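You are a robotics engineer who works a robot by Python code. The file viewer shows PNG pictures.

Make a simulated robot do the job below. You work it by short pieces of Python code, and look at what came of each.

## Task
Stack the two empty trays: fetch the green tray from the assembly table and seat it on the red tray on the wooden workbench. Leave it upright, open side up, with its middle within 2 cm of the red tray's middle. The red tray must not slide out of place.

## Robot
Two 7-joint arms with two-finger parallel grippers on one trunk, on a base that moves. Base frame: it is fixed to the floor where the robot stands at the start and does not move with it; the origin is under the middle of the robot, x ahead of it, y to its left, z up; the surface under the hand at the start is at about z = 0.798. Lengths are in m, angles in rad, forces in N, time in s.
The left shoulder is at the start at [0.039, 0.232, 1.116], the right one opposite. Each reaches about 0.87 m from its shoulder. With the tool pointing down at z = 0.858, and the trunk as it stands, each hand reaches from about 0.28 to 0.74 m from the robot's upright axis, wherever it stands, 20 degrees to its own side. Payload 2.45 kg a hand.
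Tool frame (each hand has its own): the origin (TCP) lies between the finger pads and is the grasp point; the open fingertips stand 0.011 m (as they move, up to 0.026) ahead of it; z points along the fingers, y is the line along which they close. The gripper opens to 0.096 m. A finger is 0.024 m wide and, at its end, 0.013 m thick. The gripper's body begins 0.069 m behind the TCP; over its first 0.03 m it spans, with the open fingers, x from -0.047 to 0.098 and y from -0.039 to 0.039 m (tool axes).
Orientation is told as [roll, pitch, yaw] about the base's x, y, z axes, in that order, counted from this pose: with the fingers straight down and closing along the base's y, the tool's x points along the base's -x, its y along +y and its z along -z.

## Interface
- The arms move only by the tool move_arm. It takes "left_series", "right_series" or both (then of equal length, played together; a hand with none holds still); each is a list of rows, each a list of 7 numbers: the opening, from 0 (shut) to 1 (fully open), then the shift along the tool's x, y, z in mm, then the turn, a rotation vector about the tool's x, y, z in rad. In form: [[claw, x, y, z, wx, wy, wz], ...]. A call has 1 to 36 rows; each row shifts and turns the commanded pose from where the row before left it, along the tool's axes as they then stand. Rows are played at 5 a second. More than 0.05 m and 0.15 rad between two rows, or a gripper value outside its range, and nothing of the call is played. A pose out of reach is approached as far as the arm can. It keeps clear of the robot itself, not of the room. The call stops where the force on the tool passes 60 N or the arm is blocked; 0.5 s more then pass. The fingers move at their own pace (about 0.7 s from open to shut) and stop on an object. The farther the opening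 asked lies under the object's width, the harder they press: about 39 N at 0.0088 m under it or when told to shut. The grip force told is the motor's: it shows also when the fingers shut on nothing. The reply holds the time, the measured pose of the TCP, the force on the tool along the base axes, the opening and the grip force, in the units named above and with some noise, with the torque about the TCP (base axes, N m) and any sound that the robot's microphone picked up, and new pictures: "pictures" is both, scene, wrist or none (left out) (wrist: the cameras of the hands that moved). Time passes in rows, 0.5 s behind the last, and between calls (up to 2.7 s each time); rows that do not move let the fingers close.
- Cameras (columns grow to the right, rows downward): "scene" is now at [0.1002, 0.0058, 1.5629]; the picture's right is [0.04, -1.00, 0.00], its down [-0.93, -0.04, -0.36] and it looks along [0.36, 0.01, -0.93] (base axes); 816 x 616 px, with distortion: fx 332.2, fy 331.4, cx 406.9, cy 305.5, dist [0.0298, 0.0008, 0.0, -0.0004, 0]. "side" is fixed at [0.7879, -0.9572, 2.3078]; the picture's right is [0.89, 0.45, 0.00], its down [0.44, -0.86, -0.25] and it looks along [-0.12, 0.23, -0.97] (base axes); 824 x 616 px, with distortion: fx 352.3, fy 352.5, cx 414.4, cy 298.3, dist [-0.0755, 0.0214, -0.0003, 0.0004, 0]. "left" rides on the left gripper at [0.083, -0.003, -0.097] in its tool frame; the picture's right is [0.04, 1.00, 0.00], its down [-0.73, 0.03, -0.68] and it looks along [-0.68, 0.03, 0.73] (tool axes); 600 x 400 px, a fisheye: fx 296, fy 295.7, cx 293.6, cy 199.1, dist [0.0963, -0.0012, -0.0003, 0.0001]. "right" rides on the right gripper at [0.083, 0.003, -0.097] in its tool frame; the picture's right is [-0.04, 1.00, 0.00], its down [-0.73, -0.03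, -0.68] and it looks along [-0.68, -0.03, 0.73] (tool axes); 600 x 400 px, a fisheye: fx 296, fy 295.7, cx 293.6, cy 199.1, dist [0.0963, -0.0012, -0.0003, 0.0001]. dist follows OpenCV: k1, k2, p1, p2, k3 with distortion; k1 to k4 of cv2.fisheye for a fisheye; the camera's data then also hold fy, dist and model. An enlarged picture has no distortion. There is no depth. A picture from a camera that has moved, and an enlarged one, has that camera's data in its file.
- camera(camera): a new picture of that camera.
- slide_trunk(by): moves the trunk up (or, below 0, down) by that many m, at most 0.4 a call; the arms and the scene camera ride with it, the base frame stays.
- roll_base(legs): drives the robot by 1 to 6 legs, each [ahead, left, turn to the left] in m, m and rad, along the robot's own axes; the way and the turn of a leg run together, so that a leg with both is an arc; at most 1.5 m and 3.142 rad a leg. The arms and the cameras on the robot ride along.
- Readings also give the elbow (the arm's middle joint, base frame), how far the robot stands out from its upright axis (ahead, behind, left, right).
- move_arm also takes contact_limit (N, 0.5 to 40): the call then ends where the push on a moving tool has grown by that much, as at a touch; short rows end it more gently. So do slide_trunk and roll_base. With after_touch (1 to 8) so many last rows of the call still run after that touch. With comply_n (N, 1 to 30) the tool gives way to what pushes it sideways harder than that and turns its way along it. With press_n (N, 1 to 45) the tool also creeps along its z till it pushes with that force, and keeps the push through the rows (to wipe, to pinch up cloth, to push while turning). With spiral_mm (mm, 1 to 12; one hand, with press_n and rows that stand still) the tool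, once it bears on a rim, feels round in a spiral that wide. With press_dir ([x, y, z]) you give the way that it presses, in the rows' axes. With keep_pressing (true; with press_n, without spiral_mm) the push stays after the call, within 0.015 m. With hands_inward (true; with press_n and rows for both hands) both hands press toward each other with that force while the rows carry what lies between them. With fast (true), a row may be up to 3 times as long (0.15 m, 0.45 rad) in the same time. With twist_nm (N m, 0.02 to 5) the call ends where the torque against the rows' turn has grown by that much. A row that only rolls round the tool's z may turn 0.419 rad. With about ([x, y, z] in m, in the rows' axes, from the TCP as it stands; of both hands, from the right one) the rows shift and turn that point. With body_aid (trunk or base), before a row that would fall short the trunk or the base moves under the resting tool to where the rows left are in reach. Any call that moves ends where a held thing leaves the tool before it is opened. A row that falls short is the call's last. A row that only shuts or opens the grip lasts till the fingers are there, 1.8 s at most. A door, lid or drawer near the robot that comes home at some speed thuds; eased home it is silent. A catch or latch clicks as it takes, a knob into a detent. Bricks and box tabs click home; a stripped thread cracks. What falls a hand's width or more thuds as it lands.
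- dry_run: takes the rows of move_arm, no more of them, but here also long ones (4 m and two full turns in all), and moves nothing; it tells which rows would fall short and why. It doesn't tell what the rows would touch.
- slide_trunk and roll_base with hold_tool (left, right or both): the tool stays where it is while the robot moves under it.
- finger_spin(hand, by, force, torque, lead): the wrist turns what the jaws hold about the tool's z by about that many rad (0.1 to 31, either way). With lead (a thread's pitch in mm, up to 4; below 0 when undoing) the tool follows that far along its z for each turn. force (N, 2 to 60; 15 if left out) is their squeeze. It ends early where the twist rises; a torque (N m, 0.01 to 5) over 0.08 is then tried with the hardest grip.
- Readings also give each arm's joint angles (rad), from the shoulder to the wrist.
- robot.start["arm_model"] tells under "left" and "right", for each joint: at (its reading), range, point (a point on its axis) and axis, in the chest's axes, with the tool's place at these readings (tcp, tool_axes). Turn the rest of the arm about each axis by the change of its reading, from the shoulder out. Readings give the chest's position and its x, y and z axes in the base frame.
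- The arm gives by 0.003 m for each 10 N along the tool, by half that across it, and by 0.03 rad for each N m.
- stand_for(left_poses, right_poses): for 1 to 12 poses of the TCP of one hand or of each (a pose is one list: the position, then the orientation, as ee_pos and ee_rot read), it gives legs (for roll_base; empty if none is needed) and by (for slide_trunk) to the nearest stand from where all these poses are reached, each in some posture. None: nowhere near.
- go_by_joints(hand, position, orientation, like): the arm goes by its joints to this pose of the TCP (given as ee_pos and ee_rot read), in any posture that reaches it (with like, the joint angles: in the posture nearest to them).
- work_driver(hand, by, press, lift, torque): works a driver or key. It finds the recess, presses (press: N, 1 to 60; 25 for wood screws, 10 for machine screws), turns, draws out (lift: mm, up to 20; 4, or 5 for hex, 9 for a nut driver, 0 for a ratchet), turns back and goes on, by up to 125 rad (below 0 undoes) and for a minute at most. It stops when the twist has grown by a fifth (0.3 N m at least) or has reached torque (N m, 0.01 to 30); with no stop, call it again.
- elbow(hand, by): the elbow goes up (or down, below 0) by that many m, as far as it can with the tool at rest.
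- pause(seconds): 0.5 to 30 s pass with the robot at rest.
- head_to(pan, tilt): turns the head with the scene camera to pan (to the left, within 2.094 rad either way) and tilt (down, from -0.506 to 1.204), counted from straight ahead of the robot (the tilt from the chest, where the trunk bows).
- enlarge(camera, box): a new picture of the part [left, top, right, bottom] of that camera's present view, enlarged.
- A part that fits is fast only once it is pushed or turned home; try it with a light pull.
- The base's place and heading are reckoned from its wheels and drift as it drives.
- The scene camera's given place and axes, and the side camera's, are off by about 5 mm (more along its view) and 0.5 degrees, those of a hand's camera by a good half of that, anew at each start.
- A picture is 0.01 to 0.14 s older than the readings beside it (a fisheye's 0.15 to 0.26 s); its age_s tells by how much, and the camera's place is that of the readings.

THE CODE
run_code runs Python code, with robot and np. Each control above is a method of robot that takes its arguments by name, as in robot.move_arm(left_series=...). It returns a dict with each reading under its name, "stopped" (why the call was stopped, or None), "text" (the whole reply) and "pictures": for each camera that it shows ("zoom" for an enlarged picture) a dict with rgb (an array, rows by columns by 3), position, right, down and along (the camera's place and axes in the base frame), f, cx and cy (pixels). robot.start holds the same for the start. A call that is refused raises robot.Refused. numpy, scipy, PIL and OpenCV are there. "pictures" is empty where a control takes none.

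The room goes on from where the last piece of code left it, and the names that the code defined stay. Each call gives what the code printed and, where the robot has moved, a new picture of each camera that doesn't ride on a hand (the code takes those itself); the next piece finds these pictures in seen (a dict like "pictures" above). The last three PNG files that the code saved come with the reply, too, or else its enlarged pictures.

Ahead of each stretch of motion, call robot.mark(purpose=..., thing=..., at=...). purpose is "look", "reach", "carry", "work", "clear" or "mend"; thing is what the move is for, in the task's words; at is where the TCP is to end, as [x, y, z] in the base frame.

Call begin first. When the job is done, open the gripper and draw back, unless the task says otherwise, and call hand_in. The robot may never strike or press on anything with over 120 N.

Request:
begin()

```text
The code runs in /workdir/runs/start0.
clock: 0.0
left_ee_pos: [0.4239, 0.3645, 1.067]
left_ee_rot: [-0.002, 0.001, 0.001]
left_wrist_force: [0.4, 0.6, -0.9]
left_ft_torque: [-0.01, 0.02, -0.04]
left_grip_width: 0.096
left_finger_force: 0.0
left_joint angles: [1.712, 1.176, -1.14, 1.902, -1.386, 2.012, -2.368]
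left_elbow: [0.1963, 0.5393, 1.1349]
right_ee_pos: [0.314, 0.0056, 1.1077]
right_ee_rot: [-0.001, 0.0, -0.002]
right_wrist_force: [0.3, -0.8, 0.9]
right_ft_torque: [-0.01, 0.03, 0.02]
right_grip_width: 0.0957
right_finger_force: 0.1
right_joint angles: [2.063, 0.304, -1.33, 1.99, -1.072, 1.723, -1.368]
right_elbow: [0.3427, -0.3072, 1.2563]
trunk travel left (down, up): [-0.284, 0.282]
robot x, y, heading: [0.0006, 0.0017, 0.002]
stands out: [0.478, 0.276, 0.616, 0.367]
chest position: [0.0235, 0.002, 1.1167]
chest axes: [[0.9956, -0.0002, -0.0935], [0.0, 1.0, -0.0022], [0.0935, 0.0022, 0.9956]]
head pan, tilt: [0.04, 1.201]
at 0 s; pictures: scene, side
```

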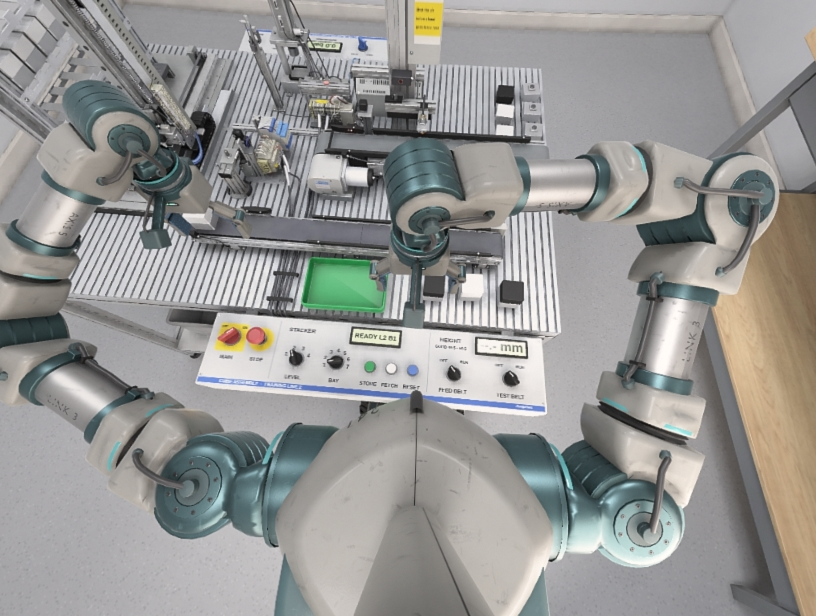

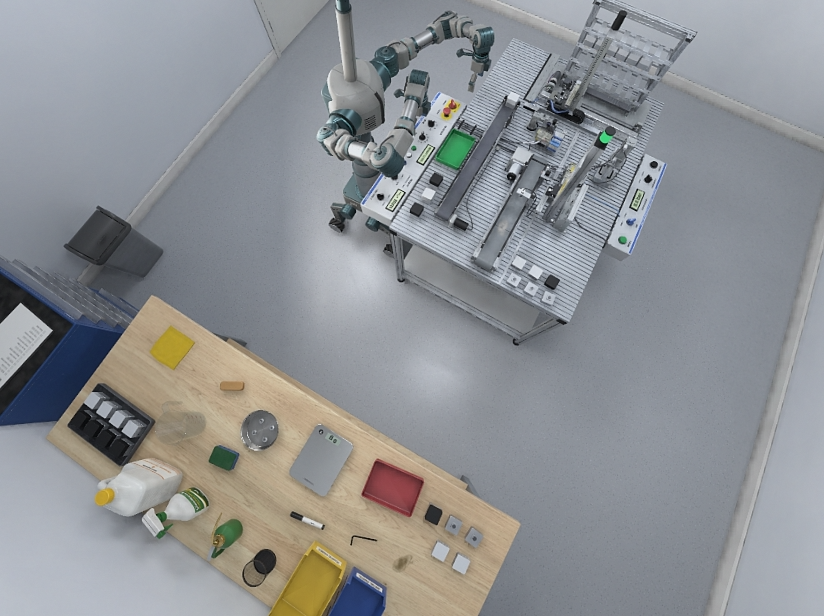

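```python
import cv2, json
from PIL import Image
print(robot.start.keys())
print({k:(v if k not in('pictures','text') else None) for k,v in robot.start.items()})
print({k:(v if k!='rgb' else v.shape) for k,v in robot.start['pictures']['scene'].items()})
z1=robot.enlarge(camera='scene',box=[270,220,430,340])
z2=robot.enlarge(camera='side',box=[400,100,520,190])
z3=robot.enlarge(camera='side',box=[330,440,460,540])
for i,z in enumerate((z1,z2,z3)):
    p=z['pictures']['zoom']
    print({k:(v if k!='rgb' else v.shape) for k,v in p.items()})
    Image.fromarray(p['rgb']).save(f'z{i}.png')
```

```text
dict_keys(['stopped', 'text', 'clock', 'left_ee_pos', 'left_ee_rot', 'left_wrist_force', 'left_ft_torque', 'left_grip_width', 'left_finger_force', 'left_joint angles', 'left_elbow', 'right_ee_pos', 'right_ee_rot', 'right_wrist_force', 'right_ft_torque', 'right_grip_width', 'right_finger_force', 'right_joint angles', 'right_elbow', 'trunk travel left (down, up)', 'robot x, y, heading', 'stands out', 'chest position', 'chest axes', 'head pan, tilt', 'pictures', 'arm_model'])
{'stopped': None, 'text': None, 'clock': 0.0, 'left_ee_pos': [0.4239, 0.3645, 1.067], 'left_ee_rot': [-0.002, 0.001, 0.001], 'left_wrist_force': [0.4, 0.6, -0.9], 'left_ft_torque': [-0.01, 0.02, -0.04], 'left_grip_width': 0.096, 'left_finger_force': 0.0, 'left_joint angles': [1.712, 1.176, -1.14, 1.902, -1.386, 2.012, -2.368], 'left_elbow': [0.1963, 0.5393, 1.1349], 'right_ee_pos': [0.314, 0.0056, 1.1077], 'right_ee_rot': [-0.001, 0.0, -0.002], 'right_wrist_force': [0.3, -0.8, 0.9], 'right_ft_torque': [-0.01, 0.03, 0.02], 'right_grip_width': 0.0957, 'right_finger_force': 0.1, 'right_joint angles': [2.063, 0.304, -1.33, 1.99, -1.072, 1.723, -1.368], 'right_elbow': [0.3427, -0.3072, 1.2563], 'trunk travel left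 (down, up)': [-0.284, 0.282], 'robot x, y, heading': [0.0006, 0.0017, 0.002], 'stands out': [0.478, 0.276, 0.616, 0.367], 'chest position': [0.0235, 0.002, 1.1167], 'chest axes': [[0.9956, -0.0002, -0.0935], [0.0, 1.0, -0.0022], [0.0935, 0.0022, 0.9956]], 'head pan, tilt': [0.04, 1.201], 'pictures': None, 'arm_model': {'left': {'at': [1.71252, 1.176, -1.14057, 1.90311, -1.38579, 2.01219, -2.36771], 'range': [[-1.15192, 2.96706], [-0.40143, 2.56563], [-2.56563, 2.56563], [0.03491, 2.51327], [-2.86234, 2.86234], [-2.00713, 2.00713], [-3.00197, 3.00197]], 'point': [[0.0156, 0.1589, 0.0013], [0.0155, 0.2299, 0.0015], [0.0547, 0.3249, 0.0074], [0.1695, 0.536, 0.0375], [0.2492, 0.495, 0.0937], [0.3792, 0.3587, 0.1983], [0.3845, 0.3589, 0.1436]], 'axis': [[0.0002, -1.0, -0.0022], [-0.145, -0.0022, 0.9894], [-0.3803, -0.9231, -0.0578], [0.5128, -0.1584, -0.8437], [-0.6035, 0.6325, -0.4856], [0.6945, 0.7161, 0.0696], [-0.0963, -0.0033, 0.9953]], 'slides': [False, False, False, False, False, False, False], 'tcp': [0.3991, 0.3594, -0.0073], 'tool_axes': [[-0.9953, -0.0012, -0.0963], [-0.0015, 1.0, 0.0032], [0.0963, 0.0033, -0.9953]]}, 'right': {'at': [2.0628, 0.30369, -1.33046, 1.9902, -1.07128, 1.72247, -1.36799], 'range': [[-1.15192, 2.96706], [-0.40143, 2.56563], [-2.56563, 2.56563], [0.03491, 2.51327], [-2.86234, 2.86234], [-2.00713, 2.00713], [-3.00197, 3.00197]], 'point': [[0.0156, -0.1639, 0.0006], [0.0156, -0.2349, 0.0004], [0.1021, -0.2657, 0.0471], [0.308, -0.3096, 0.1667], [0.3116, -0.2083, 0.1972], [0.2659, 0.0002, 0.2263], [0.2712, 0.0004, 0.1715]], 'axis': [[0.0002, -1.0, -0.0022], [0.4758, 0.0021, -0.8796], [0.8394, -0.2998, 0.4533], [-0.5246, -0.2291, 0.8199], [-0.2121, 0.9679, 0.1347], [-0.975, -0.2004, -0.0956], [0.0968, 0.0037, -0.9953]], 'slides': [False, False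, False, False, False, False, False], 'tcp': [0.2859, 0.0009, 0.0206], 'tool_axes': [[-0.9953, 0.0011, -0.0968], [0.0008, 1.0, 0.0038], [0.0968, 0.0037, -0.9953]]}}}
{'position': array([0.1002, 0.0058, 1.5629]), 'right': array([ 0.0401, -0.9992,  0.0021]), 'down': array([-0.9327, -0.0382, -0.3587]), 'along': array([ 0.3585,  0.0125, -0.9335]), 'f': 332.2, 'cx': 406.9, 'cy': 305.5, 'fy': 331.4, 'dist': array([ 0.0298,  0.0008,  0.    , -0.0004,  0.    ]), 'model': 'radial', 'age_s': 0.116, 'rgb': (616, 816, 3)}
{'position': array([0.1002, 0.0058, 1.5629]), 'right': array([ 0.0401, -0.9992,  0.0021]), 'down': array([-0.9327, -0.0382, -0.3587]), 'along': array([ 0.3585,  0.0125, -0.9335]), 'f': 1692.9, 'cx': 696.0, 'cy': 435.8, 'age_s': 0.116, 'rgb': (612, 816, 3)}
{'position': array([ 0.7879, -0.9572,  2.3078]), 'right': array([0.8919, 0.4522, 0.    ]), 'down': array([ 0.4373, -0.8624, -0.2549]), 'along': array([-0.1153,  0.2273, -0.967 ]), 'f': 2277.8, 'cx': 108.7, 'cy': 1318.1, 'age_s': 0.102, 'rgb': (613, 824, 3)}
{'position': array([ 0.7879, -0.9572,  2.3078]), 'right': array([0.8919, 0.4522, 0.    ]), 'down': array([ 0.4373, -0.8624, -0.2549]), 'along': array([-0.1153,  0.2273, -0.967 ]), 'f': 2012.7, 'cx': 527.8, 'cy': -819.8, 'age_s': 0.102, 'rgb': (613, 824, 3)}
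at 0 s; pictures: z0.png, z1.png, z2.png
```

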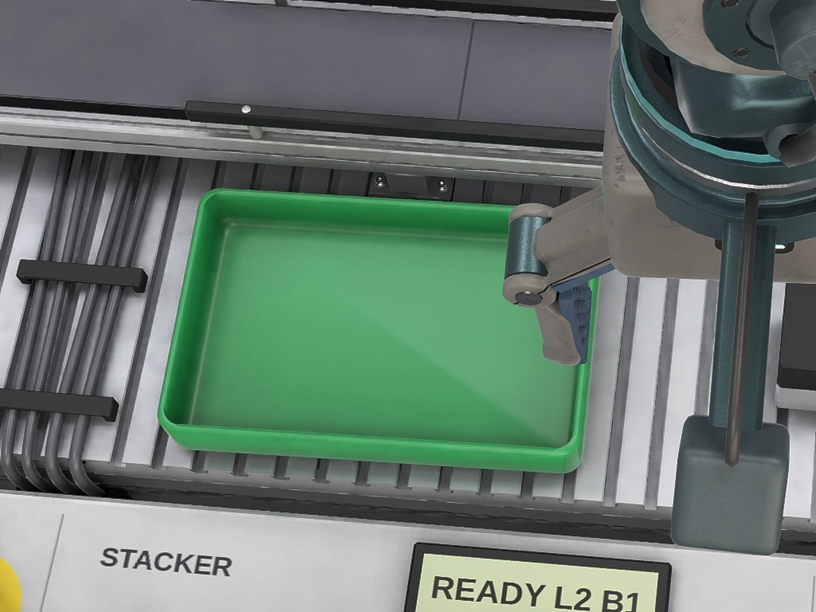

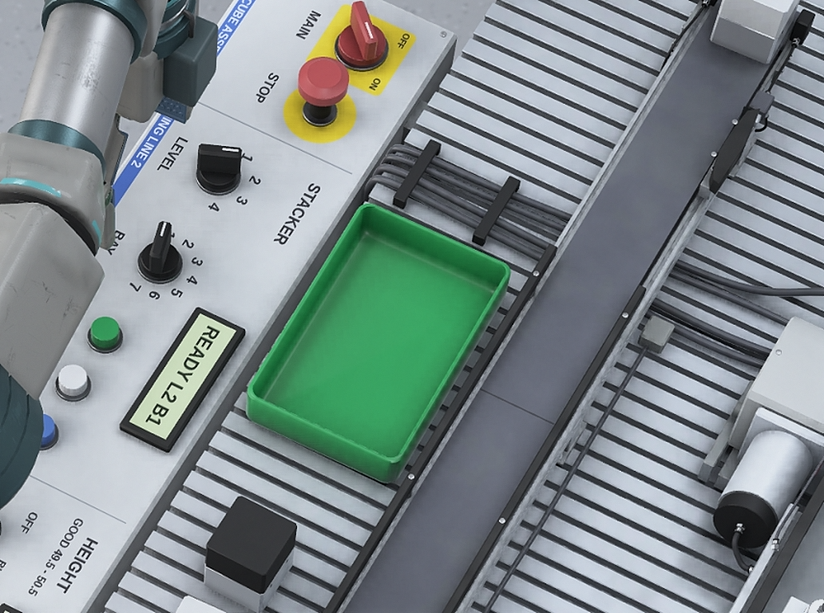

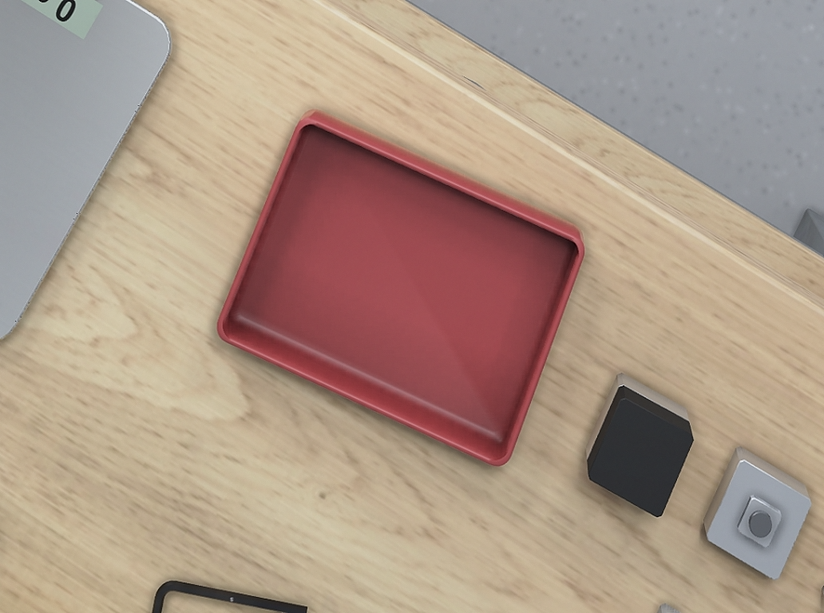

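```python
def ray(p,u,v):
    fx=p['f']; fy=p.get('fy',fx)
    K=np.array([[fx,0,p['cx']],[0,fy,p['cy']],[0,0,1.]])
    pt=np.array([[[u,v]]],float)
    if p.get('dist') is not None:
        if p.get('model')=='radial': x,y=cv2.undistortPoints(pt,K,np.array(p['dist'],float))[0,0]
        else: x,y=cv2.fisheye.undistortPoints(pt,K,np.array(p['dist'],float))[0,0]
    else: x,y=(u-p['cx'])/fx,(v-p['cy'])/fy
    d=np.array(p['right'])*x+np.array(p['down'])*y+np.array(p['along'])
    return np.array(p['position'],float),d/np.linalg.norm(d)
def atz(p,u,v,z):
    o,d=ray(p,u,v); return o+d*(z-o[2])/d[2]
def tri(*obs):
    A=np.zeros((3,3));b=np.zeros(3);R=[]
    for p,u,v in obs:
        o,d=ray(p,u,v);M=np.eye(3)-np.outer(d,d);A+=M;b+=M@o;R.append((o,M))
    X=np.linalg.solve(A,b)
    return X,[np.linalg.norm(M@(X-o)) for o,M in R]
def proj(p,X):
    X=np.atleast_2d(X)-np.array(p['position'])
    c=np.stack([X@np.array(p['right']),X@np.array(p['down']),X@np.array(p['along'])],1)
    fx=p['f']; fy=p.get('fy',fx)
    K=np.array([[fx,0,p['cx']],[0,fy,p['cy']],[0,0,1.]])
    if p.get('dist') is not None:
        if p.get('model')=='radial': return cv2.projectPoints(c,np.zeros(3),np.zeros(3),K,np.array(p['dist'],float))[0][:,0]
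        return cv2.fisheye.projectPoints(c[None],np.zeros(3),np.zeros(3),K,np.array(p['dist'],float))[0][0]
    return np.stack([c[:,0]/c[:,2]*fx+p['cx'],c[:,1]/c[:,2]*fy+p['cy']],1)
np.set_printoptions(precision=4,suppress=True)
P1,P2,P3=[z['pictures']['zoom'] for z in (z1,z2,z3)]
# rim corners
for n,a,b in [('near-left',(160,420),(366,204)),('far-left',(205,190),(510,266)),('near-right',(578,452),(248,390)),('near-right-bottom',(574,470),(249,416))]:
    print(n,tri((P1,*a),(P2,*b)))
for z in (0.82,0.83,0.84):
    print(z,[atz(P1,*a,z) for a in [(157,425),(203,187),(583,455)]])
    print(z,[atz(P2,*a,z) for a in [(365,200),(514,265),(244,392),(396,470)]])
for z in (0.75,0.8,0.85,0.9,0.95):
    c=[atz(P3,*a,z) for a in [(302,116),(587,242),(507,469),(214,336)]]
    print(z,np.mean(c,0),[round(np.linalg.norm(c[i]-c[(i+1)%4]),4) for i in range(4)])
l=robot.camera(camera='left')['pictures']['left']; r=robot.camera(camera='right')['pictures']['right']
Image.fromarray(l['rgb']).save('l.png');Image.fromarray(r['rgb']).save('r.png')
```

```text
near-left (array([0.3841, 0.2704, 0.8253]), [np.float64(0.004282973424259782), np.float64(0.004282973424259808)])
far-left (array([0.5067, 0.2673, 0.8264]), [np.float64(0.005009160086175006), np.float64(0.005009160086175038)])
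near-right (array([0.3757, 0.0741, 0.8316]), [np.float64(0.006284405705756133), np.float64(0.006284405705756065)])
near-right-bottom (array([0.3778, 0.0777, 0.7988]), [np.float64(0.0053942575816205915), np.float64(0.0053942575816204605)])
0.82 [array([0.3806, 0.2696, 0.82  ]), array([0.5081, 0.2663, 0.82  ]), array([0.3737, 0.0682, 0.82  ])]
0.82 [array([0.3821, 0.2825, 0.82  ]), array([0.5097, 0.2806, 0.82  ]), array([0.3741, 0.085 , 0.82  ]), array([0.5053, 0.0757, 0.82  ])]
0.83 [array([0.3768, 0.266 , 0.83  ]), array([0.5026, 0.2628, 0.83  ]), array([0.37  , 0.0674, 0.83  ])]
0.83 [array([0.3849, 0.2742, 0.83  ]), array([0.5116, 0.2723, 0.83  ]), array([0.3769, 0.078 , 0.83  ]), array([0.5072, 0.0687, 0.83  ])]
0.84 [array([0.373 , 0.2625, 0.84  ]), array([0.4971, 0.2593, 0.84  ]), array([0.3664, 0.0665, 0.84  ])]
0.84 [array([0.3876, 0.2659, 0.84  ]), array([0.5134, 0.264 , 0.84  ]), array([0.3797, 0.071 , 0.84  ]), array([0.5091, 0.0618, 0.84  ])]
0.75 [ 0.8861 -1.3455  0.75  ] [np.float64(0.2184), np.float64(0.1518), np.float64(0.2197), np.float64(0.152)]
0.8 [ 0.883 -1.333  0.8  ] [np.float64(0.2114), np.float64(0.1469), np.float64(0.2126), np.float64(0.1472)]
0.85 [ 0.8798 -1.3205  0.85  ] [np.float64(0.2044), np.float64(0.142), np.float64(0.2056), np.float64(0.1423)]
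0.9 [ 0.8767 -1.3081  0.9   ] [np.float64(0.1974), np.float64(0.1372), np.float64(0.1985), np.float64(0.1374)]
0.95 [ 0.8735 -1.2956  0.95  ] [np.float64(0.1904), np.float64(0.1323), np.float64(0.1915), np.float64(0.1325)]
at 0 s; pictures: l.png, r.png
```

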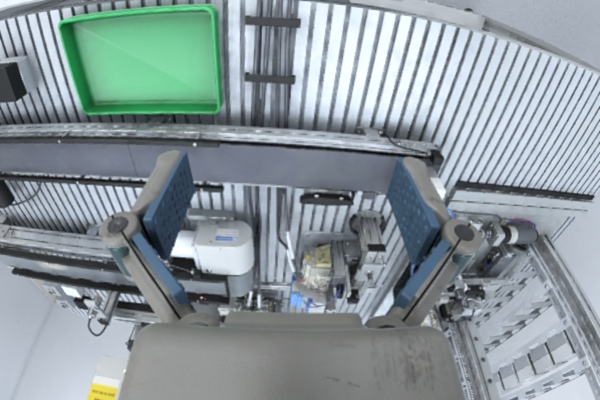

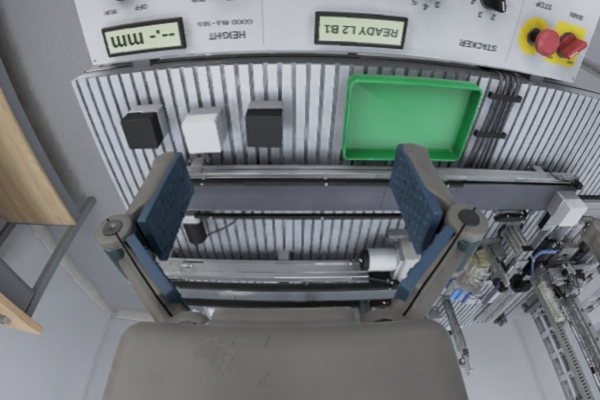

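```python
PL=robot.enlarge(camera='left',box=[40,0,250,140])['pictures']['zoom']
PR=robot.enlarge(camera='right',box=[320,55,510,182])['pictures']['zoom']
Image.fromarray(PL['rgb']).save('l.png');Image.fromarray(PR['rgb']).save('r.png')
PS=robot.enlarge(camera='side',box=[200,150,620,616])['pictures']['zoom']
Image.fromarray(PS['rgb']).save('s.png')
for p in (PL,PR,PS): print({k:(v if k!='rgb' else v.shape) for k,v in p.items()})
```

```text
{'position': array([0.3403, 0.3616, 1.1641]), 'right': array([-0.0413,  0.9991, -0.0019]), 'down': array([0.7352, 0.0316, 0.6771]), 'along': array([ 0.6767,  0.0265, -0.7359]), 'f': 564.1, 'cx': 684.2, 'cy': 625.9, 'age_s': 0.255, 'rgb': (600, 600, 3)}
{'position': array([0.2302, 0.0088, 1.2059]), 'right': array([ 0.0406,  0.9992, -0.0015]), 'down': array([ 0.7345, -0.0288,  0.678 ]), 'along': array([ 0.6775, -0.0286, -0.735 ]), 'f': 739.5, 'cx': -66.2, 'cy': 543.3, 'age_s': 0.203, 'rgb': (600, 600, 3)}
{'position': array([ 0.7879, -0.9572,  2.3078]), 'right': array([0.8919, 0.4522, 0.    ]), 'down': array([ 0.4373, -0.8624, -0.2549]), 'along': array([-0.1153,  0.2273, -0.967 ]), 'f': 437.9, 'cx': 418.3, 'cy': 191.2, 'age_s': 0.102, 'rgb': (613, 824, 3)}
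at 0 s; pictures: l.png, r.png, s.png
```

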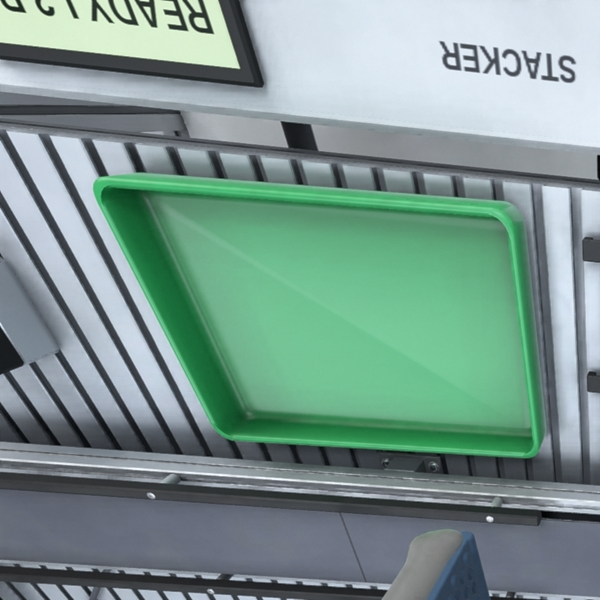

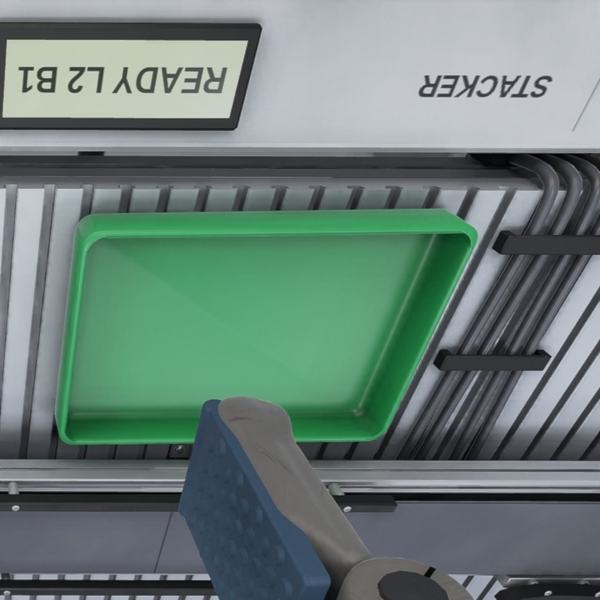

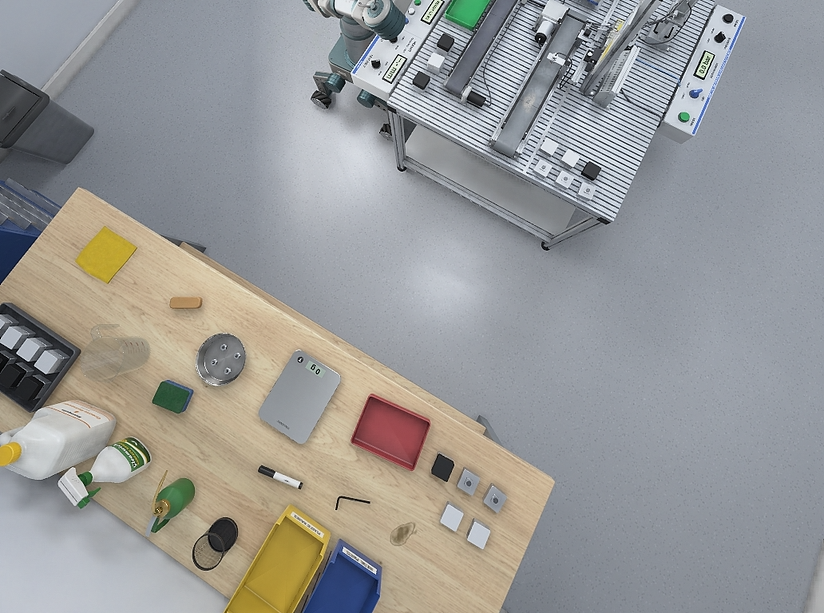

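```python
C=[]
for n,a,b in [('nr',(90,177),(76,229)),('nl',(521,205),(484,222)),('fl',(543,458),(378,441)),('fr',(218,439),(56,444))]:
    X,e=tri((PL,*a),(PR,*b));C.append(X);print(n,X,e)
print([np.linalg.norm(C[i]-C[(i+1)%4]) for i in range(4)],np.mean(C,0))
for z in (0.828,0.833):
  for p,pts in ((PL,[(90,177),(521,205),(543,458),(218,439)]),(PR,[(76,229),(484,222),(378,441),(56,444)])):
    c=[atz(p,*a,z) for a in pts];print(z,np.array(c)[:,:2].ravel(),[round(np.linalg.norm(c[i]-c[(i+1)%4]),4) for i in range(4)])
S=robot.start['pictures']['side'];SC=robot.start['pictures']['scene']
print('table corners',[atz(S,*a,0.798) for a in [(389,227),(569,322),(513,39)]])
print('panel',[atz(S,*a,0.80) for a in [(361,205),(388,224),(441,93)]])
print('legs',[atz(S,*a,0.0) for a in [(401,281),(516,343)]])
print('base wheels',[atz(S,*a,0.04) for a in [(336,226),(388,250)]])
for z in (0.75,0.8,0.85,0.9):
    print('bench',z,[atz(S,*a,z) for a in [(152,295),(520,523),(48,437)]], [atz(SC,*a,z) for a in [(783,193),(720,300),(816,560)]])
print('bench feet',[atz(S,*a,0.02) for a in [(246,343),(465,476)]], atz(SC,733,587,0.02))
print('bin',[atz(S,*a,0.0) for a in [(163,250),(145,277)]],[atz(S,*a,0.5) for a in [(131,226),(100,207)]])
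print('wall',[atz(S,*a,0.0) for a in [(277,58),(135,222),(795,300),(715,610)]])
a=robot.enlarge(camera='side',box=[290,120,450,290])['pictures']['zoom'];Image.fromarray(a['rgb']).save('a.png');PB=a
a=robot.enlarge(camera='scene',box=[616,20,816,616])['pictures']['zoom'];Image.fromarray(a['rgb']).save('b.png');PB2=a
a=robot.enlarge(camera='side',box=[130,270,550,560])['pictures']['zoom'];Image.fromarray(a['rgb']).save('c.png');PB3=a
```

```text
nr [0.3749 0.0753 0.816 ] [np.float64(0.002467572877333388), np.float64(0.0024675728773333417)]
nl [0.3779 0.2823 0.8181] [np.float64(0.0014957671514197165), np.float64(0.0014957671514196599)]
fl [0.5107 0.2765 0.8202] [np.float64(0.0012683733840262023), np.float64(0.0012683733840262229)]
fr [0.5049 0.0739 0.8219] [np.float64(0.00206893897596862), np.float64(0.0020689389759686776)]
[np.float64(0.20698030345488957), np.float64(0.13296019634538675), np.float64(0.2027225715329644), np.float64(0.13009756219682192)] [0.4421 0.177  0.819 ]
0.828 [0.376  0.084  0.3783 0.2841 0.5083 0.278  0.5041 0.0777] [np.float64(0.2001), np.float64(0.1301), np.float64(0.2003), np.float64(0.1283)]
0.828 [0.368  0.0737 0.3727 0.2755 0.5036 0.271  0.498  0.073 ] [np.float64(0.2018), np.float64(0.131), np.float64(0.198), np.float64(0.13)]
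0.833 [0.3755 0.0882 0.3777 0.2852 0.5058 0.2793 0.5017 0.082 ] [np.float64(0.1971), np.float64(0.1282), np.float64(0.1973), np.float64(0.1264)]
0.833 [0.3662 0.0728 0.3708 0.2719 0.5    0.2675 0.4945 0.0722] [np.float64(0.1992), np.float64(0.1293), np.float64(0.1954), np.float64(0.1283)]
table corners [array([ 0.3448, -0.3475,  0.798 ]), array([ 1.2656, -0.3902,  0.798 ]), array([0.4151, 1.0384, 0.798 ])]
panel [array([ 0.1707, -0.3064,  0.8   ]), array([ 0.3339, -0.3368,  0.8   ]), array([0.2192, 0.4801, 0.8   ])]
legs [array([ 0.3752, -0.3469,  0.    ]), array([ 1.2488, -0.3836,  0.    ])]
base wheels [array([-0.2178, -0.2031,  0.04  ]), array([ 0.1984, -0.1987,  0.04  ])]
bench 0.75 [array([-0.5209, -1.1426,  0.75  ]), array([ 1.4054, -1.2341,  0.75  ]), array([-0.5516, -1.8843,  0.75  ])] [array([ 0.8062, -1.057 ,  0.75  ]), array([ 0.4606, -0.7897,  0.75  ]), array([-0.0852, -0.7986,  0.75  ])]
bench 0.8 [array([-0.4789, -1.1366,  0.8   ]), array([ 1.3856, -1.2252,  0.8   ]), array([-0.5086, -1.8546,  0.8   ])] [array([ 0.7627, -0.9916,  0.8   ]), array([ 0.4385, -0.7408,  0.8   ]), array([-0.0738, -0.7491,  0.8   ])]
bench 0.85 [array([-0.4369, -1.1307,  0.85  ]), array([ 1.3658, -1.2164,  0.85  ]), array([-0.4656, -1.8248,  0.85  ])] [array([ 0.7193, -0.9262,  0.85  ]), array([ 0.4163, -0.6918,  0.85  ]), array([-0.0624, -0.6996,  0.85  ])]
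bench 0.9 [array([-0.3949, -1.1247,  0.9   ]), array([ 1.346 , -1.2075,  0.9   ]), array([-0.4226, -1.795 ,  0.9   ])] [array([ 0.6759, -0.8609,  0.9   ]), array([ 0.3941, -0.6429,  0.9   ]), array([-0.051 , -0.6502,  0.9   ])]
bench feet [array([-0.3403, -1.196 ,  0.02  ]), array([ 1.2886, -1.2701,  0.02  ])] [-0.3549 -1.2006  0.02  ]
bin [array([-1.2904, -0.9206,  0.    ]), array([-1.2833, -1.1488,  0.    ])] [array([-1.1165, -0.8954,  0.5   ]), array([-1.3801, -0.8837,  0.5   ])]
wall [array([-1.529 ,  0.9694,  0.    ]), array([-1.6359, -0.838 ,  0.    ]), array([2.9645, 0.8129, 0.    ]), array([ 2.9144, -1.2953,  0.    ])]
at 0 s; pictures: a.png, b.png, c.png
```

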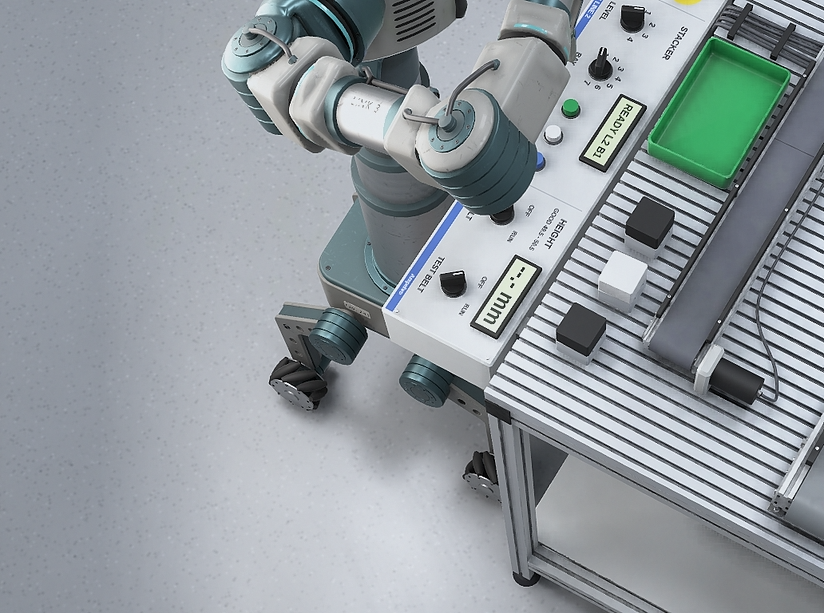

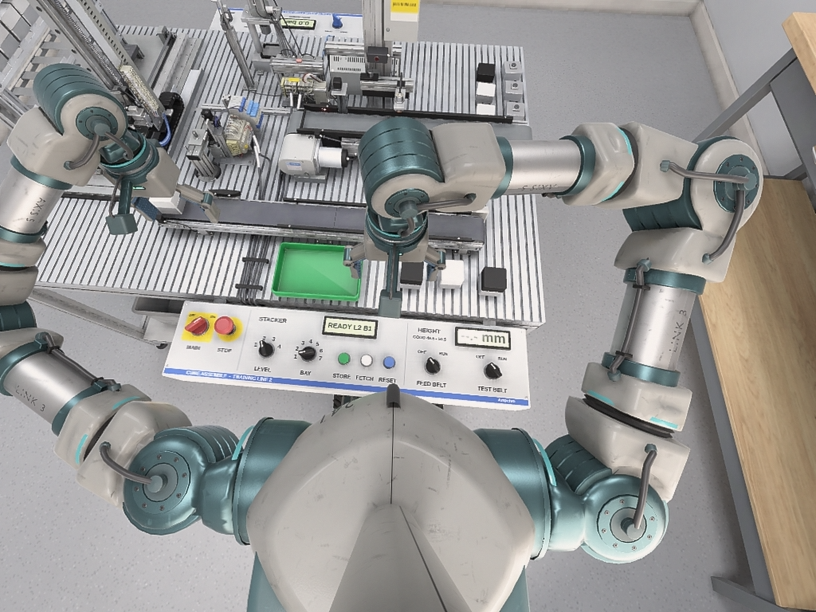

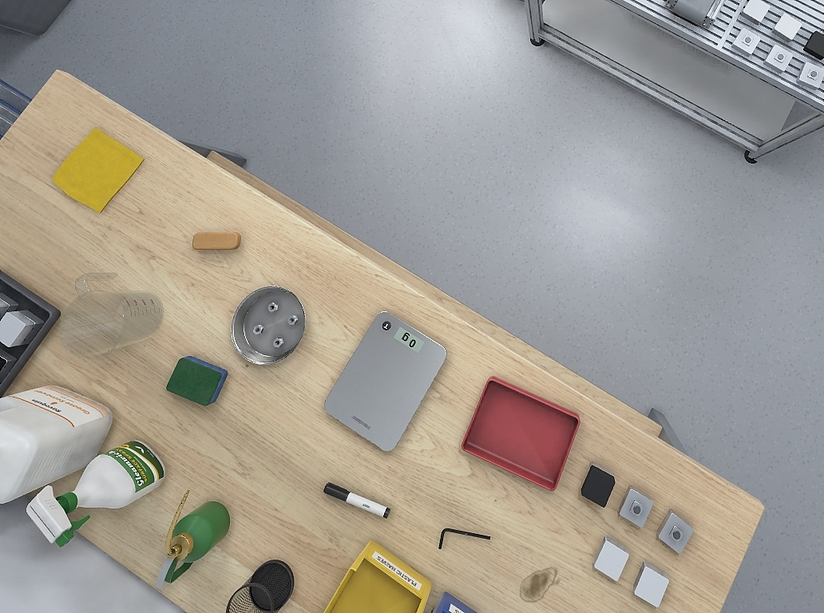

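```python
Pa=robot.enlarge(camera='scene',box=[756,10,816,100])['pictures']['zoom'];Image.fromarray(Pa['rgb']).save('a.png')
Pb=robot.enlarge(camera='side',box=[450,465,550,565])['pictures']['zoom'];Image.fromarray(Pb['rgb']).save('b.png')
Pc=robot.enlarge(camera='right',box=[0,240,120,360])['pictures']['zoom'];Image.fromarray(Pc['rgb']).save('c.png')
```

```text
at 0 s; pictures: a.png, b.png, c.png
```

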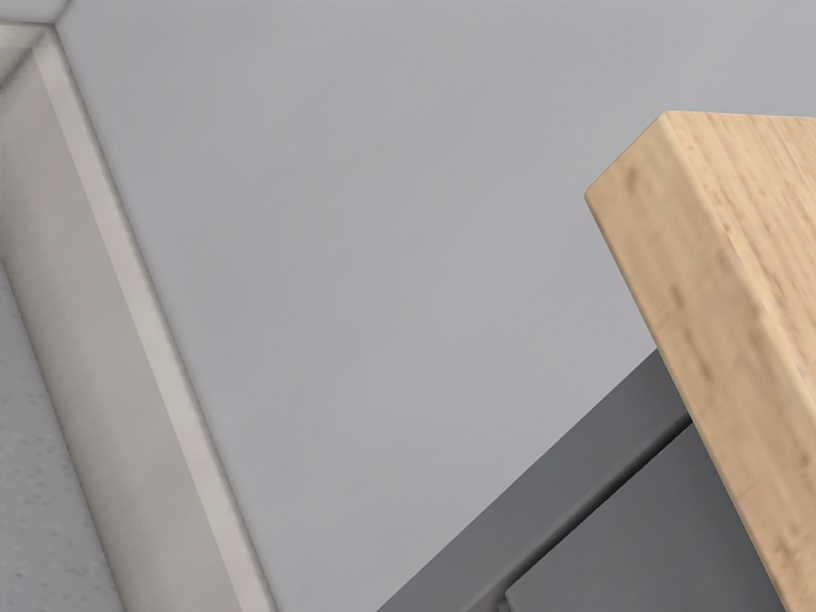

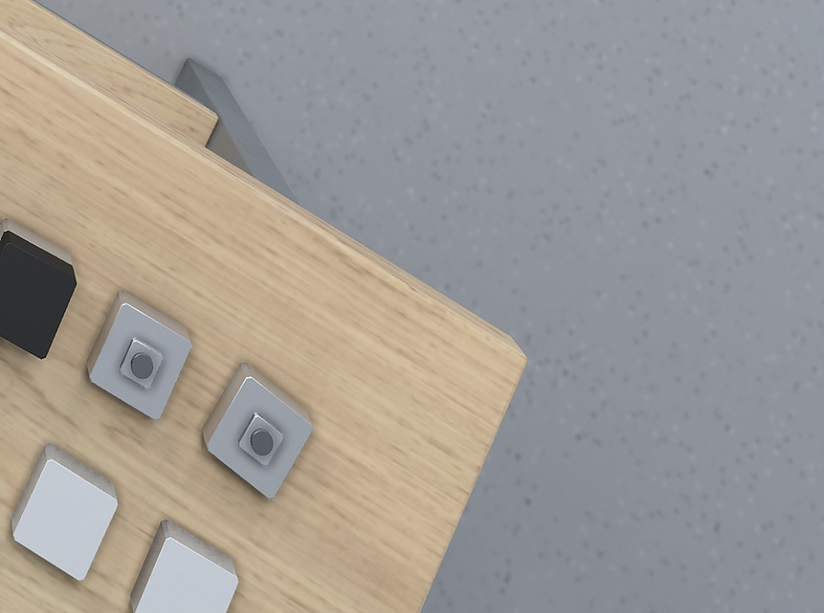

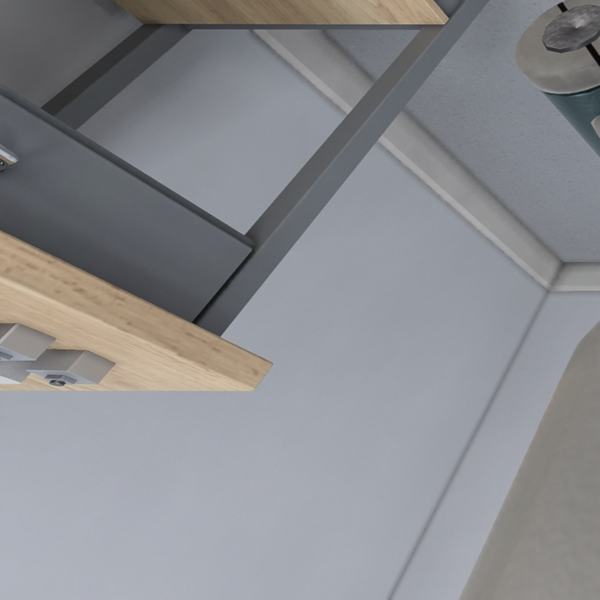

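```python
print(tri((Pa,666,111),(Pb,527,358),(Pc,255,391)))
print(tri((Pa,666,111),(Pb,527,358)),tri((Pb,527,358),(Pc,255,391)))
print('shelf corner',tri((Pb,219,118),(Pc,446,23)))
print('foot', atz(Pb,189,59,0.0))
Pc2=robot.enlarge(camera='right',box=[0,200,60,330])['pictures']['zoom'];Image.fromarray(Pc2['rgb']).save('c.png')
P4=robot.enlarge(camera='side',box=[353,452,433,522])['pictures']['zoom'];Image.fromarray(P4['rgb']).save('a.png')
P5=robot.enlarge(camera='side',box=[426,120,486,176])['pictures']['zoom'];Image.fromarray(P5['rgb']).save('b.png')
```

```text
(array([ 1.365 , -1.2192,  0.8579]), [np.float64(0.00578008820876595), np.float64(0.0017347761710262313), np.float64(0.004069370222635688)])
(array([ 1.3627, -1.22  ,  0.859 ]), [np.float64(0.003696202950063348), np.float64(0.0036962029500631176)]) (array([ 1.3672, -1.2173,  0.8574]), [np.float64(0.0011311620995285733), np.float64(0.001131162099528377)])
shelf corner (array([ 1.2746, -1.2758,  0.2353]), [np.float64(0.0002811954690258412), np.float64(0.0002811954690257834)])
foot [ 1.2776 -1.2742  0.    ]
at 0 s; pictures: c.png, a.png, b.png
```

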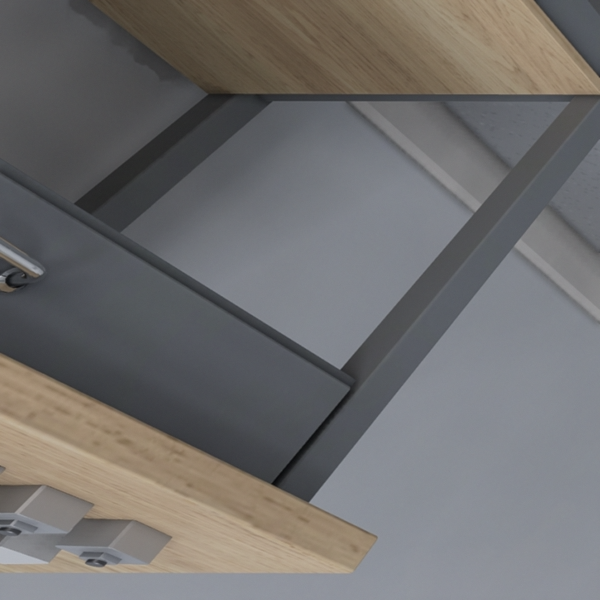

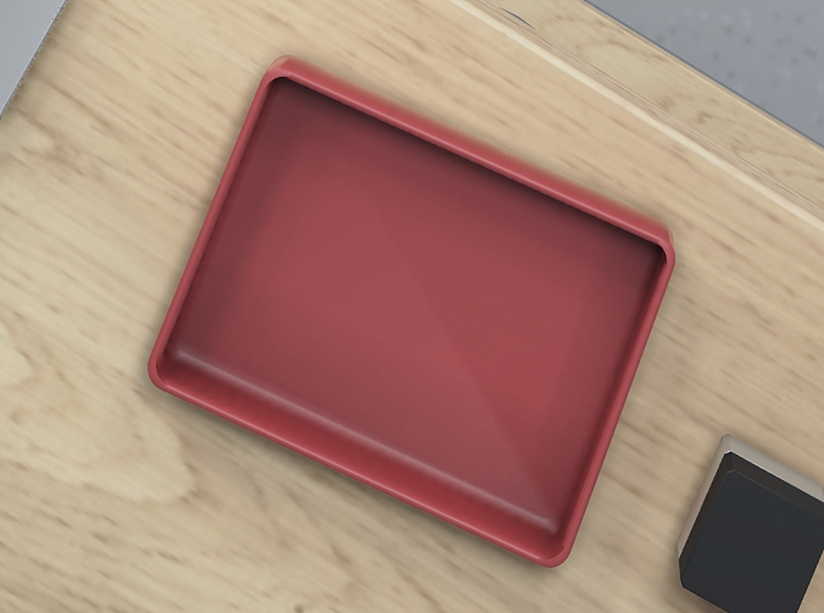

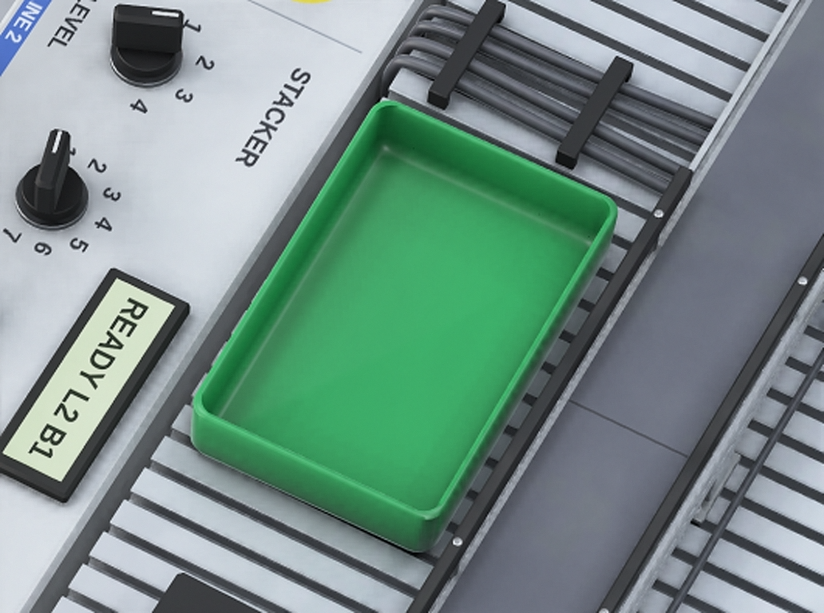

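```python
def rect(c):
    c=np.array(c);return c.mean(0),[round(float(np.linalg.norm(c[i]-c[(i+1)%4])),4) for i in range(4)],[round(float(np.degrees(np.arctan2(*(c[(i+1)%4]-c[i])[[1,0]]))),2) for i in range(4)]
for z in (0.885,0.89,0.895):
    print(z,rect([atz(P4,*a,z) for a in [(267,62),(680,248),(566,574),(143,382)]]))
    print(' inner',rect([atz(P4,*a,z) for a in [(273,74),(668,252),(561,562),(155,378)]]))
for z in (0.825,0.83):
    print(z,rect([atz(P5,*a,z) for a in [(381,95),(622,200),(436,525),(188,410)]]))
print('green bottom',atz(P5,190,450,0.798),atz(P5,430,557,0.798))
print('conveyor rail screw',tri((P1,246,108),(PL,490,519),(PR,347,509),(P5,659,213)))
print('conveyor rail screw2',tri((PL,151,495),(PR,16,508),(P5,457,541)))
print('display corner',tri((P1,413,542),(PL,262,87),(PR,237,129),(P5,189,305)))
print('cube top corner',tri((P2,296,523),(P1,784,284)), [atz(P2,*a,0.848) for a in [(240,495),(296,523),(264,576),(206,547)]])
```

```text
0.885 (array([ 0.8778, -1.3122,  0.885 ]), [0.2021, 0.1386, 0.202, 0.1402], [4.59, -84.56, -174.97, 95.5])
 inner (array([ 0.878 , -1.3122,  0.885 ]), [0.1932, 0.1317, 0.1939, 0.1332], [4.59, -84.27, -174.96, 95.42])
0.89 (array([ 0.8775, -1.3109,  0.89  ]), [0.2014, 0.1382, 0.2013, 0.1397], [4.59, -84.56, -174.97, 95.5])
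 inner (array([ 0.8777, -1.311 ,  0.89  ]), [0.1926, 0.1312, 0.1933, 0.1327], [4.59, -84.27, -174.96, 95.42])
0.895 (array([ 0.8772, -1.3097,  0.895 ]), [0.2007, 0.1377, 0.2006, 0.1392], [4.59, -84.56, -174.97, 95.5])
 inner (array([ 0.8774, -1.3097,  0.895 ]), [0.1919, 0.1307, 0.1926, 0.1322], [4.59, -84.27, -174.96, 95.42])
0.825 (array([0.4438, 0.1771, 0.825 ]), [0.1273, 0.2003, 0.1293, 0.1987], [-0.83, -91.09, 178.46, 88.33])
0.83 (array([0.445 , 0.1733, 0.83  ]), [0.1268, 0.1997, 0.1289, 0.1981], [-0.83, -91.09, 178.46, 88.33])
green bottom [0.3798 0.0787 0.798 ] [0.5057 0.0775 0.798 ]
conveyor rail screw (array([0.5335, 0.246 , 0.8582]), [np.float64(0.00720608320474428), np.float64(0.0022694489591882196), np.float64(0.003668838402583887), np.float64(0.0029571513684803984)])
conveyor rail screw2 (array([0.5244, 0.0471, 0.86  ]), [np.float64(0.0016093929446114768), np.float64(0.002099069952798269), np.float64(0.0007734597361989311)])
display corner (array([0.3395, 0.1555, 0.7864]), [np.float64(0.005836703392800426), np.float64(0.0022717276254556234), np.float64(0.004041946944251643), np.float64(0.0033252898544049764)])
cube top corner (array([ 0.4598, -0.019 ,  0.8431]), [np.float64(0.005883730531117756), np.float64(0.005883730531117509)]) [array([ 0.4176, -0.0145,  0.848 ]), array([ 0.4643, -0.017 ,  0.848 ]), array([ 0.4626, -0.0669,  0.848 ]), array([ 0.4146, -0.0645,  0.848 ])]
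at 0 s; pictures: none, as the robot has not moved
```

```python
from scipy.spatial.transform import Rotation as Rot, Slerp
R0=np.diag([-1.,1,-1])
def RofE(e): return Rot.from_euler('xyz',e).as_matrix()@R0
def EofR(R): return Rot.from_matrix(R@R0).as_euler('xyz')
def pose(r,h='left'): return np.array(r[h+'_ee_pos'],float),RofE(r[h+'_ee_rot'])
def rows_from(p,R,seq):
    out=[]
    for c,q,Q in seq:
        out.append([float(c),*map(float,R.T@(q-p)*1000),*map(float,Rot.from_matrix(R.T@Q).as_rotvec())]);p,R=q,Q
    return out
def path(p0,Ra,p1,Rb,c0,c1,n,ctrl=None):
    sl=Slerp([0,1],Rot.from_matrix([Ra,Rb]));seq=[]
    for i in range(1,n+1):
        s=0.5-0.5*np.cos(np.pi*i/n)
        q=p0+(p1-p0)*s if ctrl is None else (1-s)**2*p0+2*s*(1-s)*ctrl+s*s*p1
        seq.append((c0+(c1-c0)*min(1,s*1.25),q,sl(min(1,s)).as_matrix()))
    return seq
def show(r,keys=('stopped','clock','left_ee_pos','left_ee_rot','left_wrist_force','left_ft_torque','left_grip_width','left_finger_force','left_joint angles','left_elbow','right_ee_pos','robot x, y, heading','stands out')):
    for k in keys: print(k,r.get(k))
print('clamps',[atz(PR,*a,0.812) for a in [(503,232),(500,252),(440,352),(440,370)]], 'cable edge',atz(PR,470,305,0.803))
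print('conveyor near edge',[atz(PL,*a,z) for a in [(100,448),(560,483)] for z in (0.82,0.85)])
last=robot.start
p,R=pose(last)
Rg=RofE([0,0,np.radians(-1.6)])
pre=np.array([0.442,0.276,0.885])
seq=path(p,R,pre,Rg,1,0.33,9,ctrl=np.array([0.442,0.276,0.99]))
rows=rows_from(p,R,seq);print(np.array(rows))
print(robot.dry_run(left_series=rows_from(p,R,seq+[(0.33,np.array([0.442,0.276,0.833]),Rg),(0,np.array([0.44,0.276,1.0]),Rg)]))['text'])
print(robot.stand_for(left_poses=[[0.977,-1.302,0.925,0,0,np.radians(-85)]])['text'])
```

```text
clamps [array([0.3843, 0.299 , 0.812 ]), array([0.3948, 0.3024, 0.812 ]), array([0.4529, 0.2953, 0.812 ]), array([0.4649, 0.3002, 0.812 ])] cable edge [0.4287 0.3064 0.803 ]
conveyor near edge [array([ 0.5174, -0.0082,  0.82  ]), array([0.502 , 0.0241, 0.85  ]), array([0.5298, 0.2852, 0.82  ]), array([0.5133, 0.2918, 0.85  ])]
[[  0.9747  -1.0745  -5.2485   4.6786  -0.0001  -0.       0.0009]
 [  0.902   -2.9233 -14.211   13.7534  -0.0002  -0.0001   0.0025]
 [  0.7906  -3.9969 -19.1766  21.8827  -0.0003  -0.0001   0.0038]
 [  0.654   -4.0895 -19.2379  28.185   -0.0003  -0.0002   0.0047]
 [  0.5085  -3.3295 -15.2953  31.6201  -0.0003  -0.0002   0.005 ]
 [  0.3719  -2.1241  -9.5185  31.244   -0.0003  -0.0002   0.0047]
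 [  0.33    -0.9793  -4.2877  26.5697  -0.0003  -0.0001   0.0038]
 [  0.33    -0.2609  -1.1203  17.8756  -0.0002  -0.0001   0.0025]
 [  0.33    -0.0188  -0.0796   6.3068  -0.0001  -0.       0.0009]]
every row is in reach
legs: [[0.6, -0.9, 0.0], [0.0, 0.0, -1.047]]
by: 0.0
at 0 s; pictures: scene, side
```

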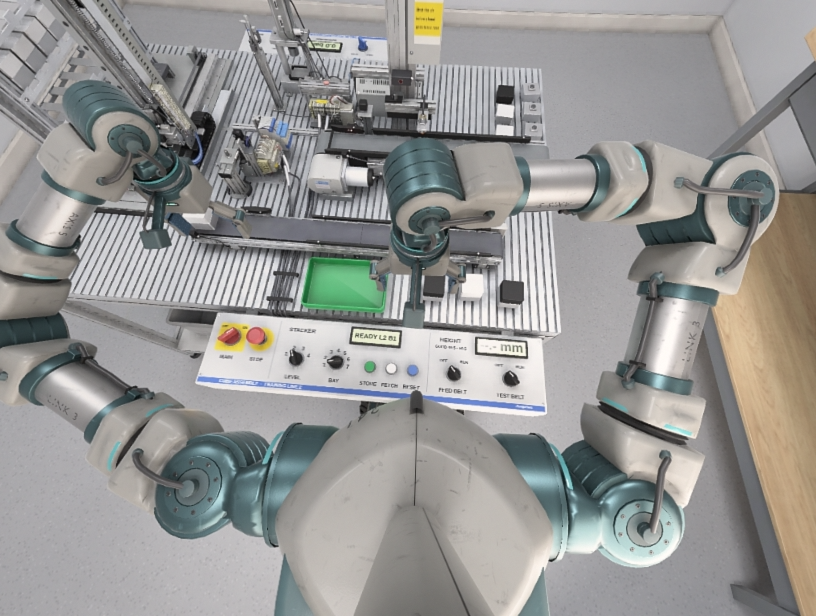

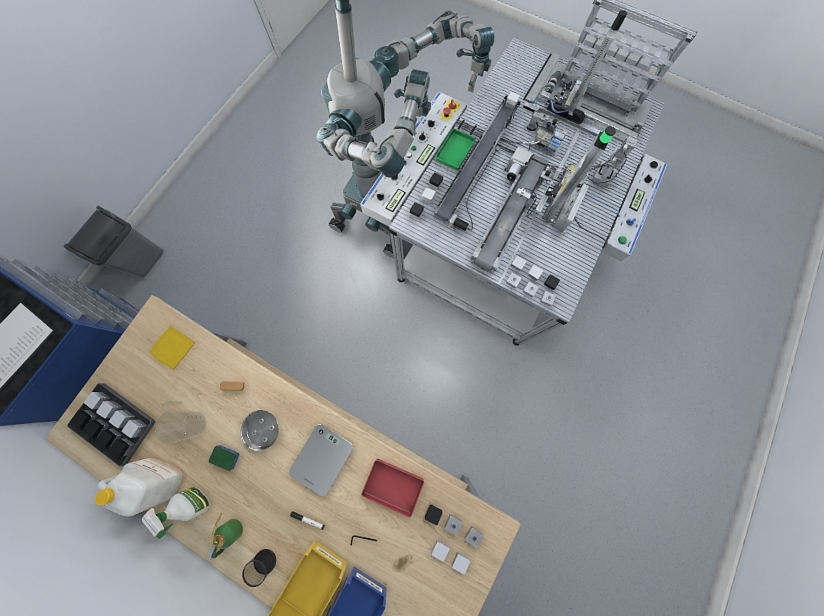

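```python
robot.mark(purpose='reach',thing='green tray',at=[0.442,0.276,0.833])
seq=path(p,R,pre,Rg,1,0.23,9,ctrl=np.array([0.442,0.276,0.99]))
last=robot.move_arm(left_series=rows_from(p,R,seq),pictures='wrist');show(last)
L1=robot.camera(camera='left')['pictures']['left']
Image.fromarray(L1['rgb']).resize((1200,800),Image.LANCZOS).save('a.png')
L1z=robot.enlarge(camera='left',box=[150,0,450,300])['pictures']['zoom'];Image.fromarray(L1z['rgb']).save('b.png')
R1z=robot.enlarge(camera='right',box=[410,60,530,180])['pictures']['zoom'];Image.fromarray(R1z['rgb']).save('c.png')
```

```text
stopped None
clock 2.9
left_ee_pos [0.4413, 0.2764, 0.8857]
left_ee_rot [0.003, 0.0, -0.03]
left_wrist_force [-0.7, -0.4, -0.2]
left_ft_torque [0.01, 0.01, 0.01]
left_grip_width 0.0215
left_finger_force 0.0
left_joint angles [1.497, 1.056, -1.429, 2.032, -1.648, 1.609, -2.204]
left_elbow [0.2324, 0.5142, 1.0873]
right_ee_pos [0.3142, 0.0057, 1.1074]
robot x, y, heading [0.0006, 0.0017, 0.002]
stands out [0.493, 0.276, 0.589, 0.366]
at 3 s; pictures: scene, side, a.png, b.png, c.png
```

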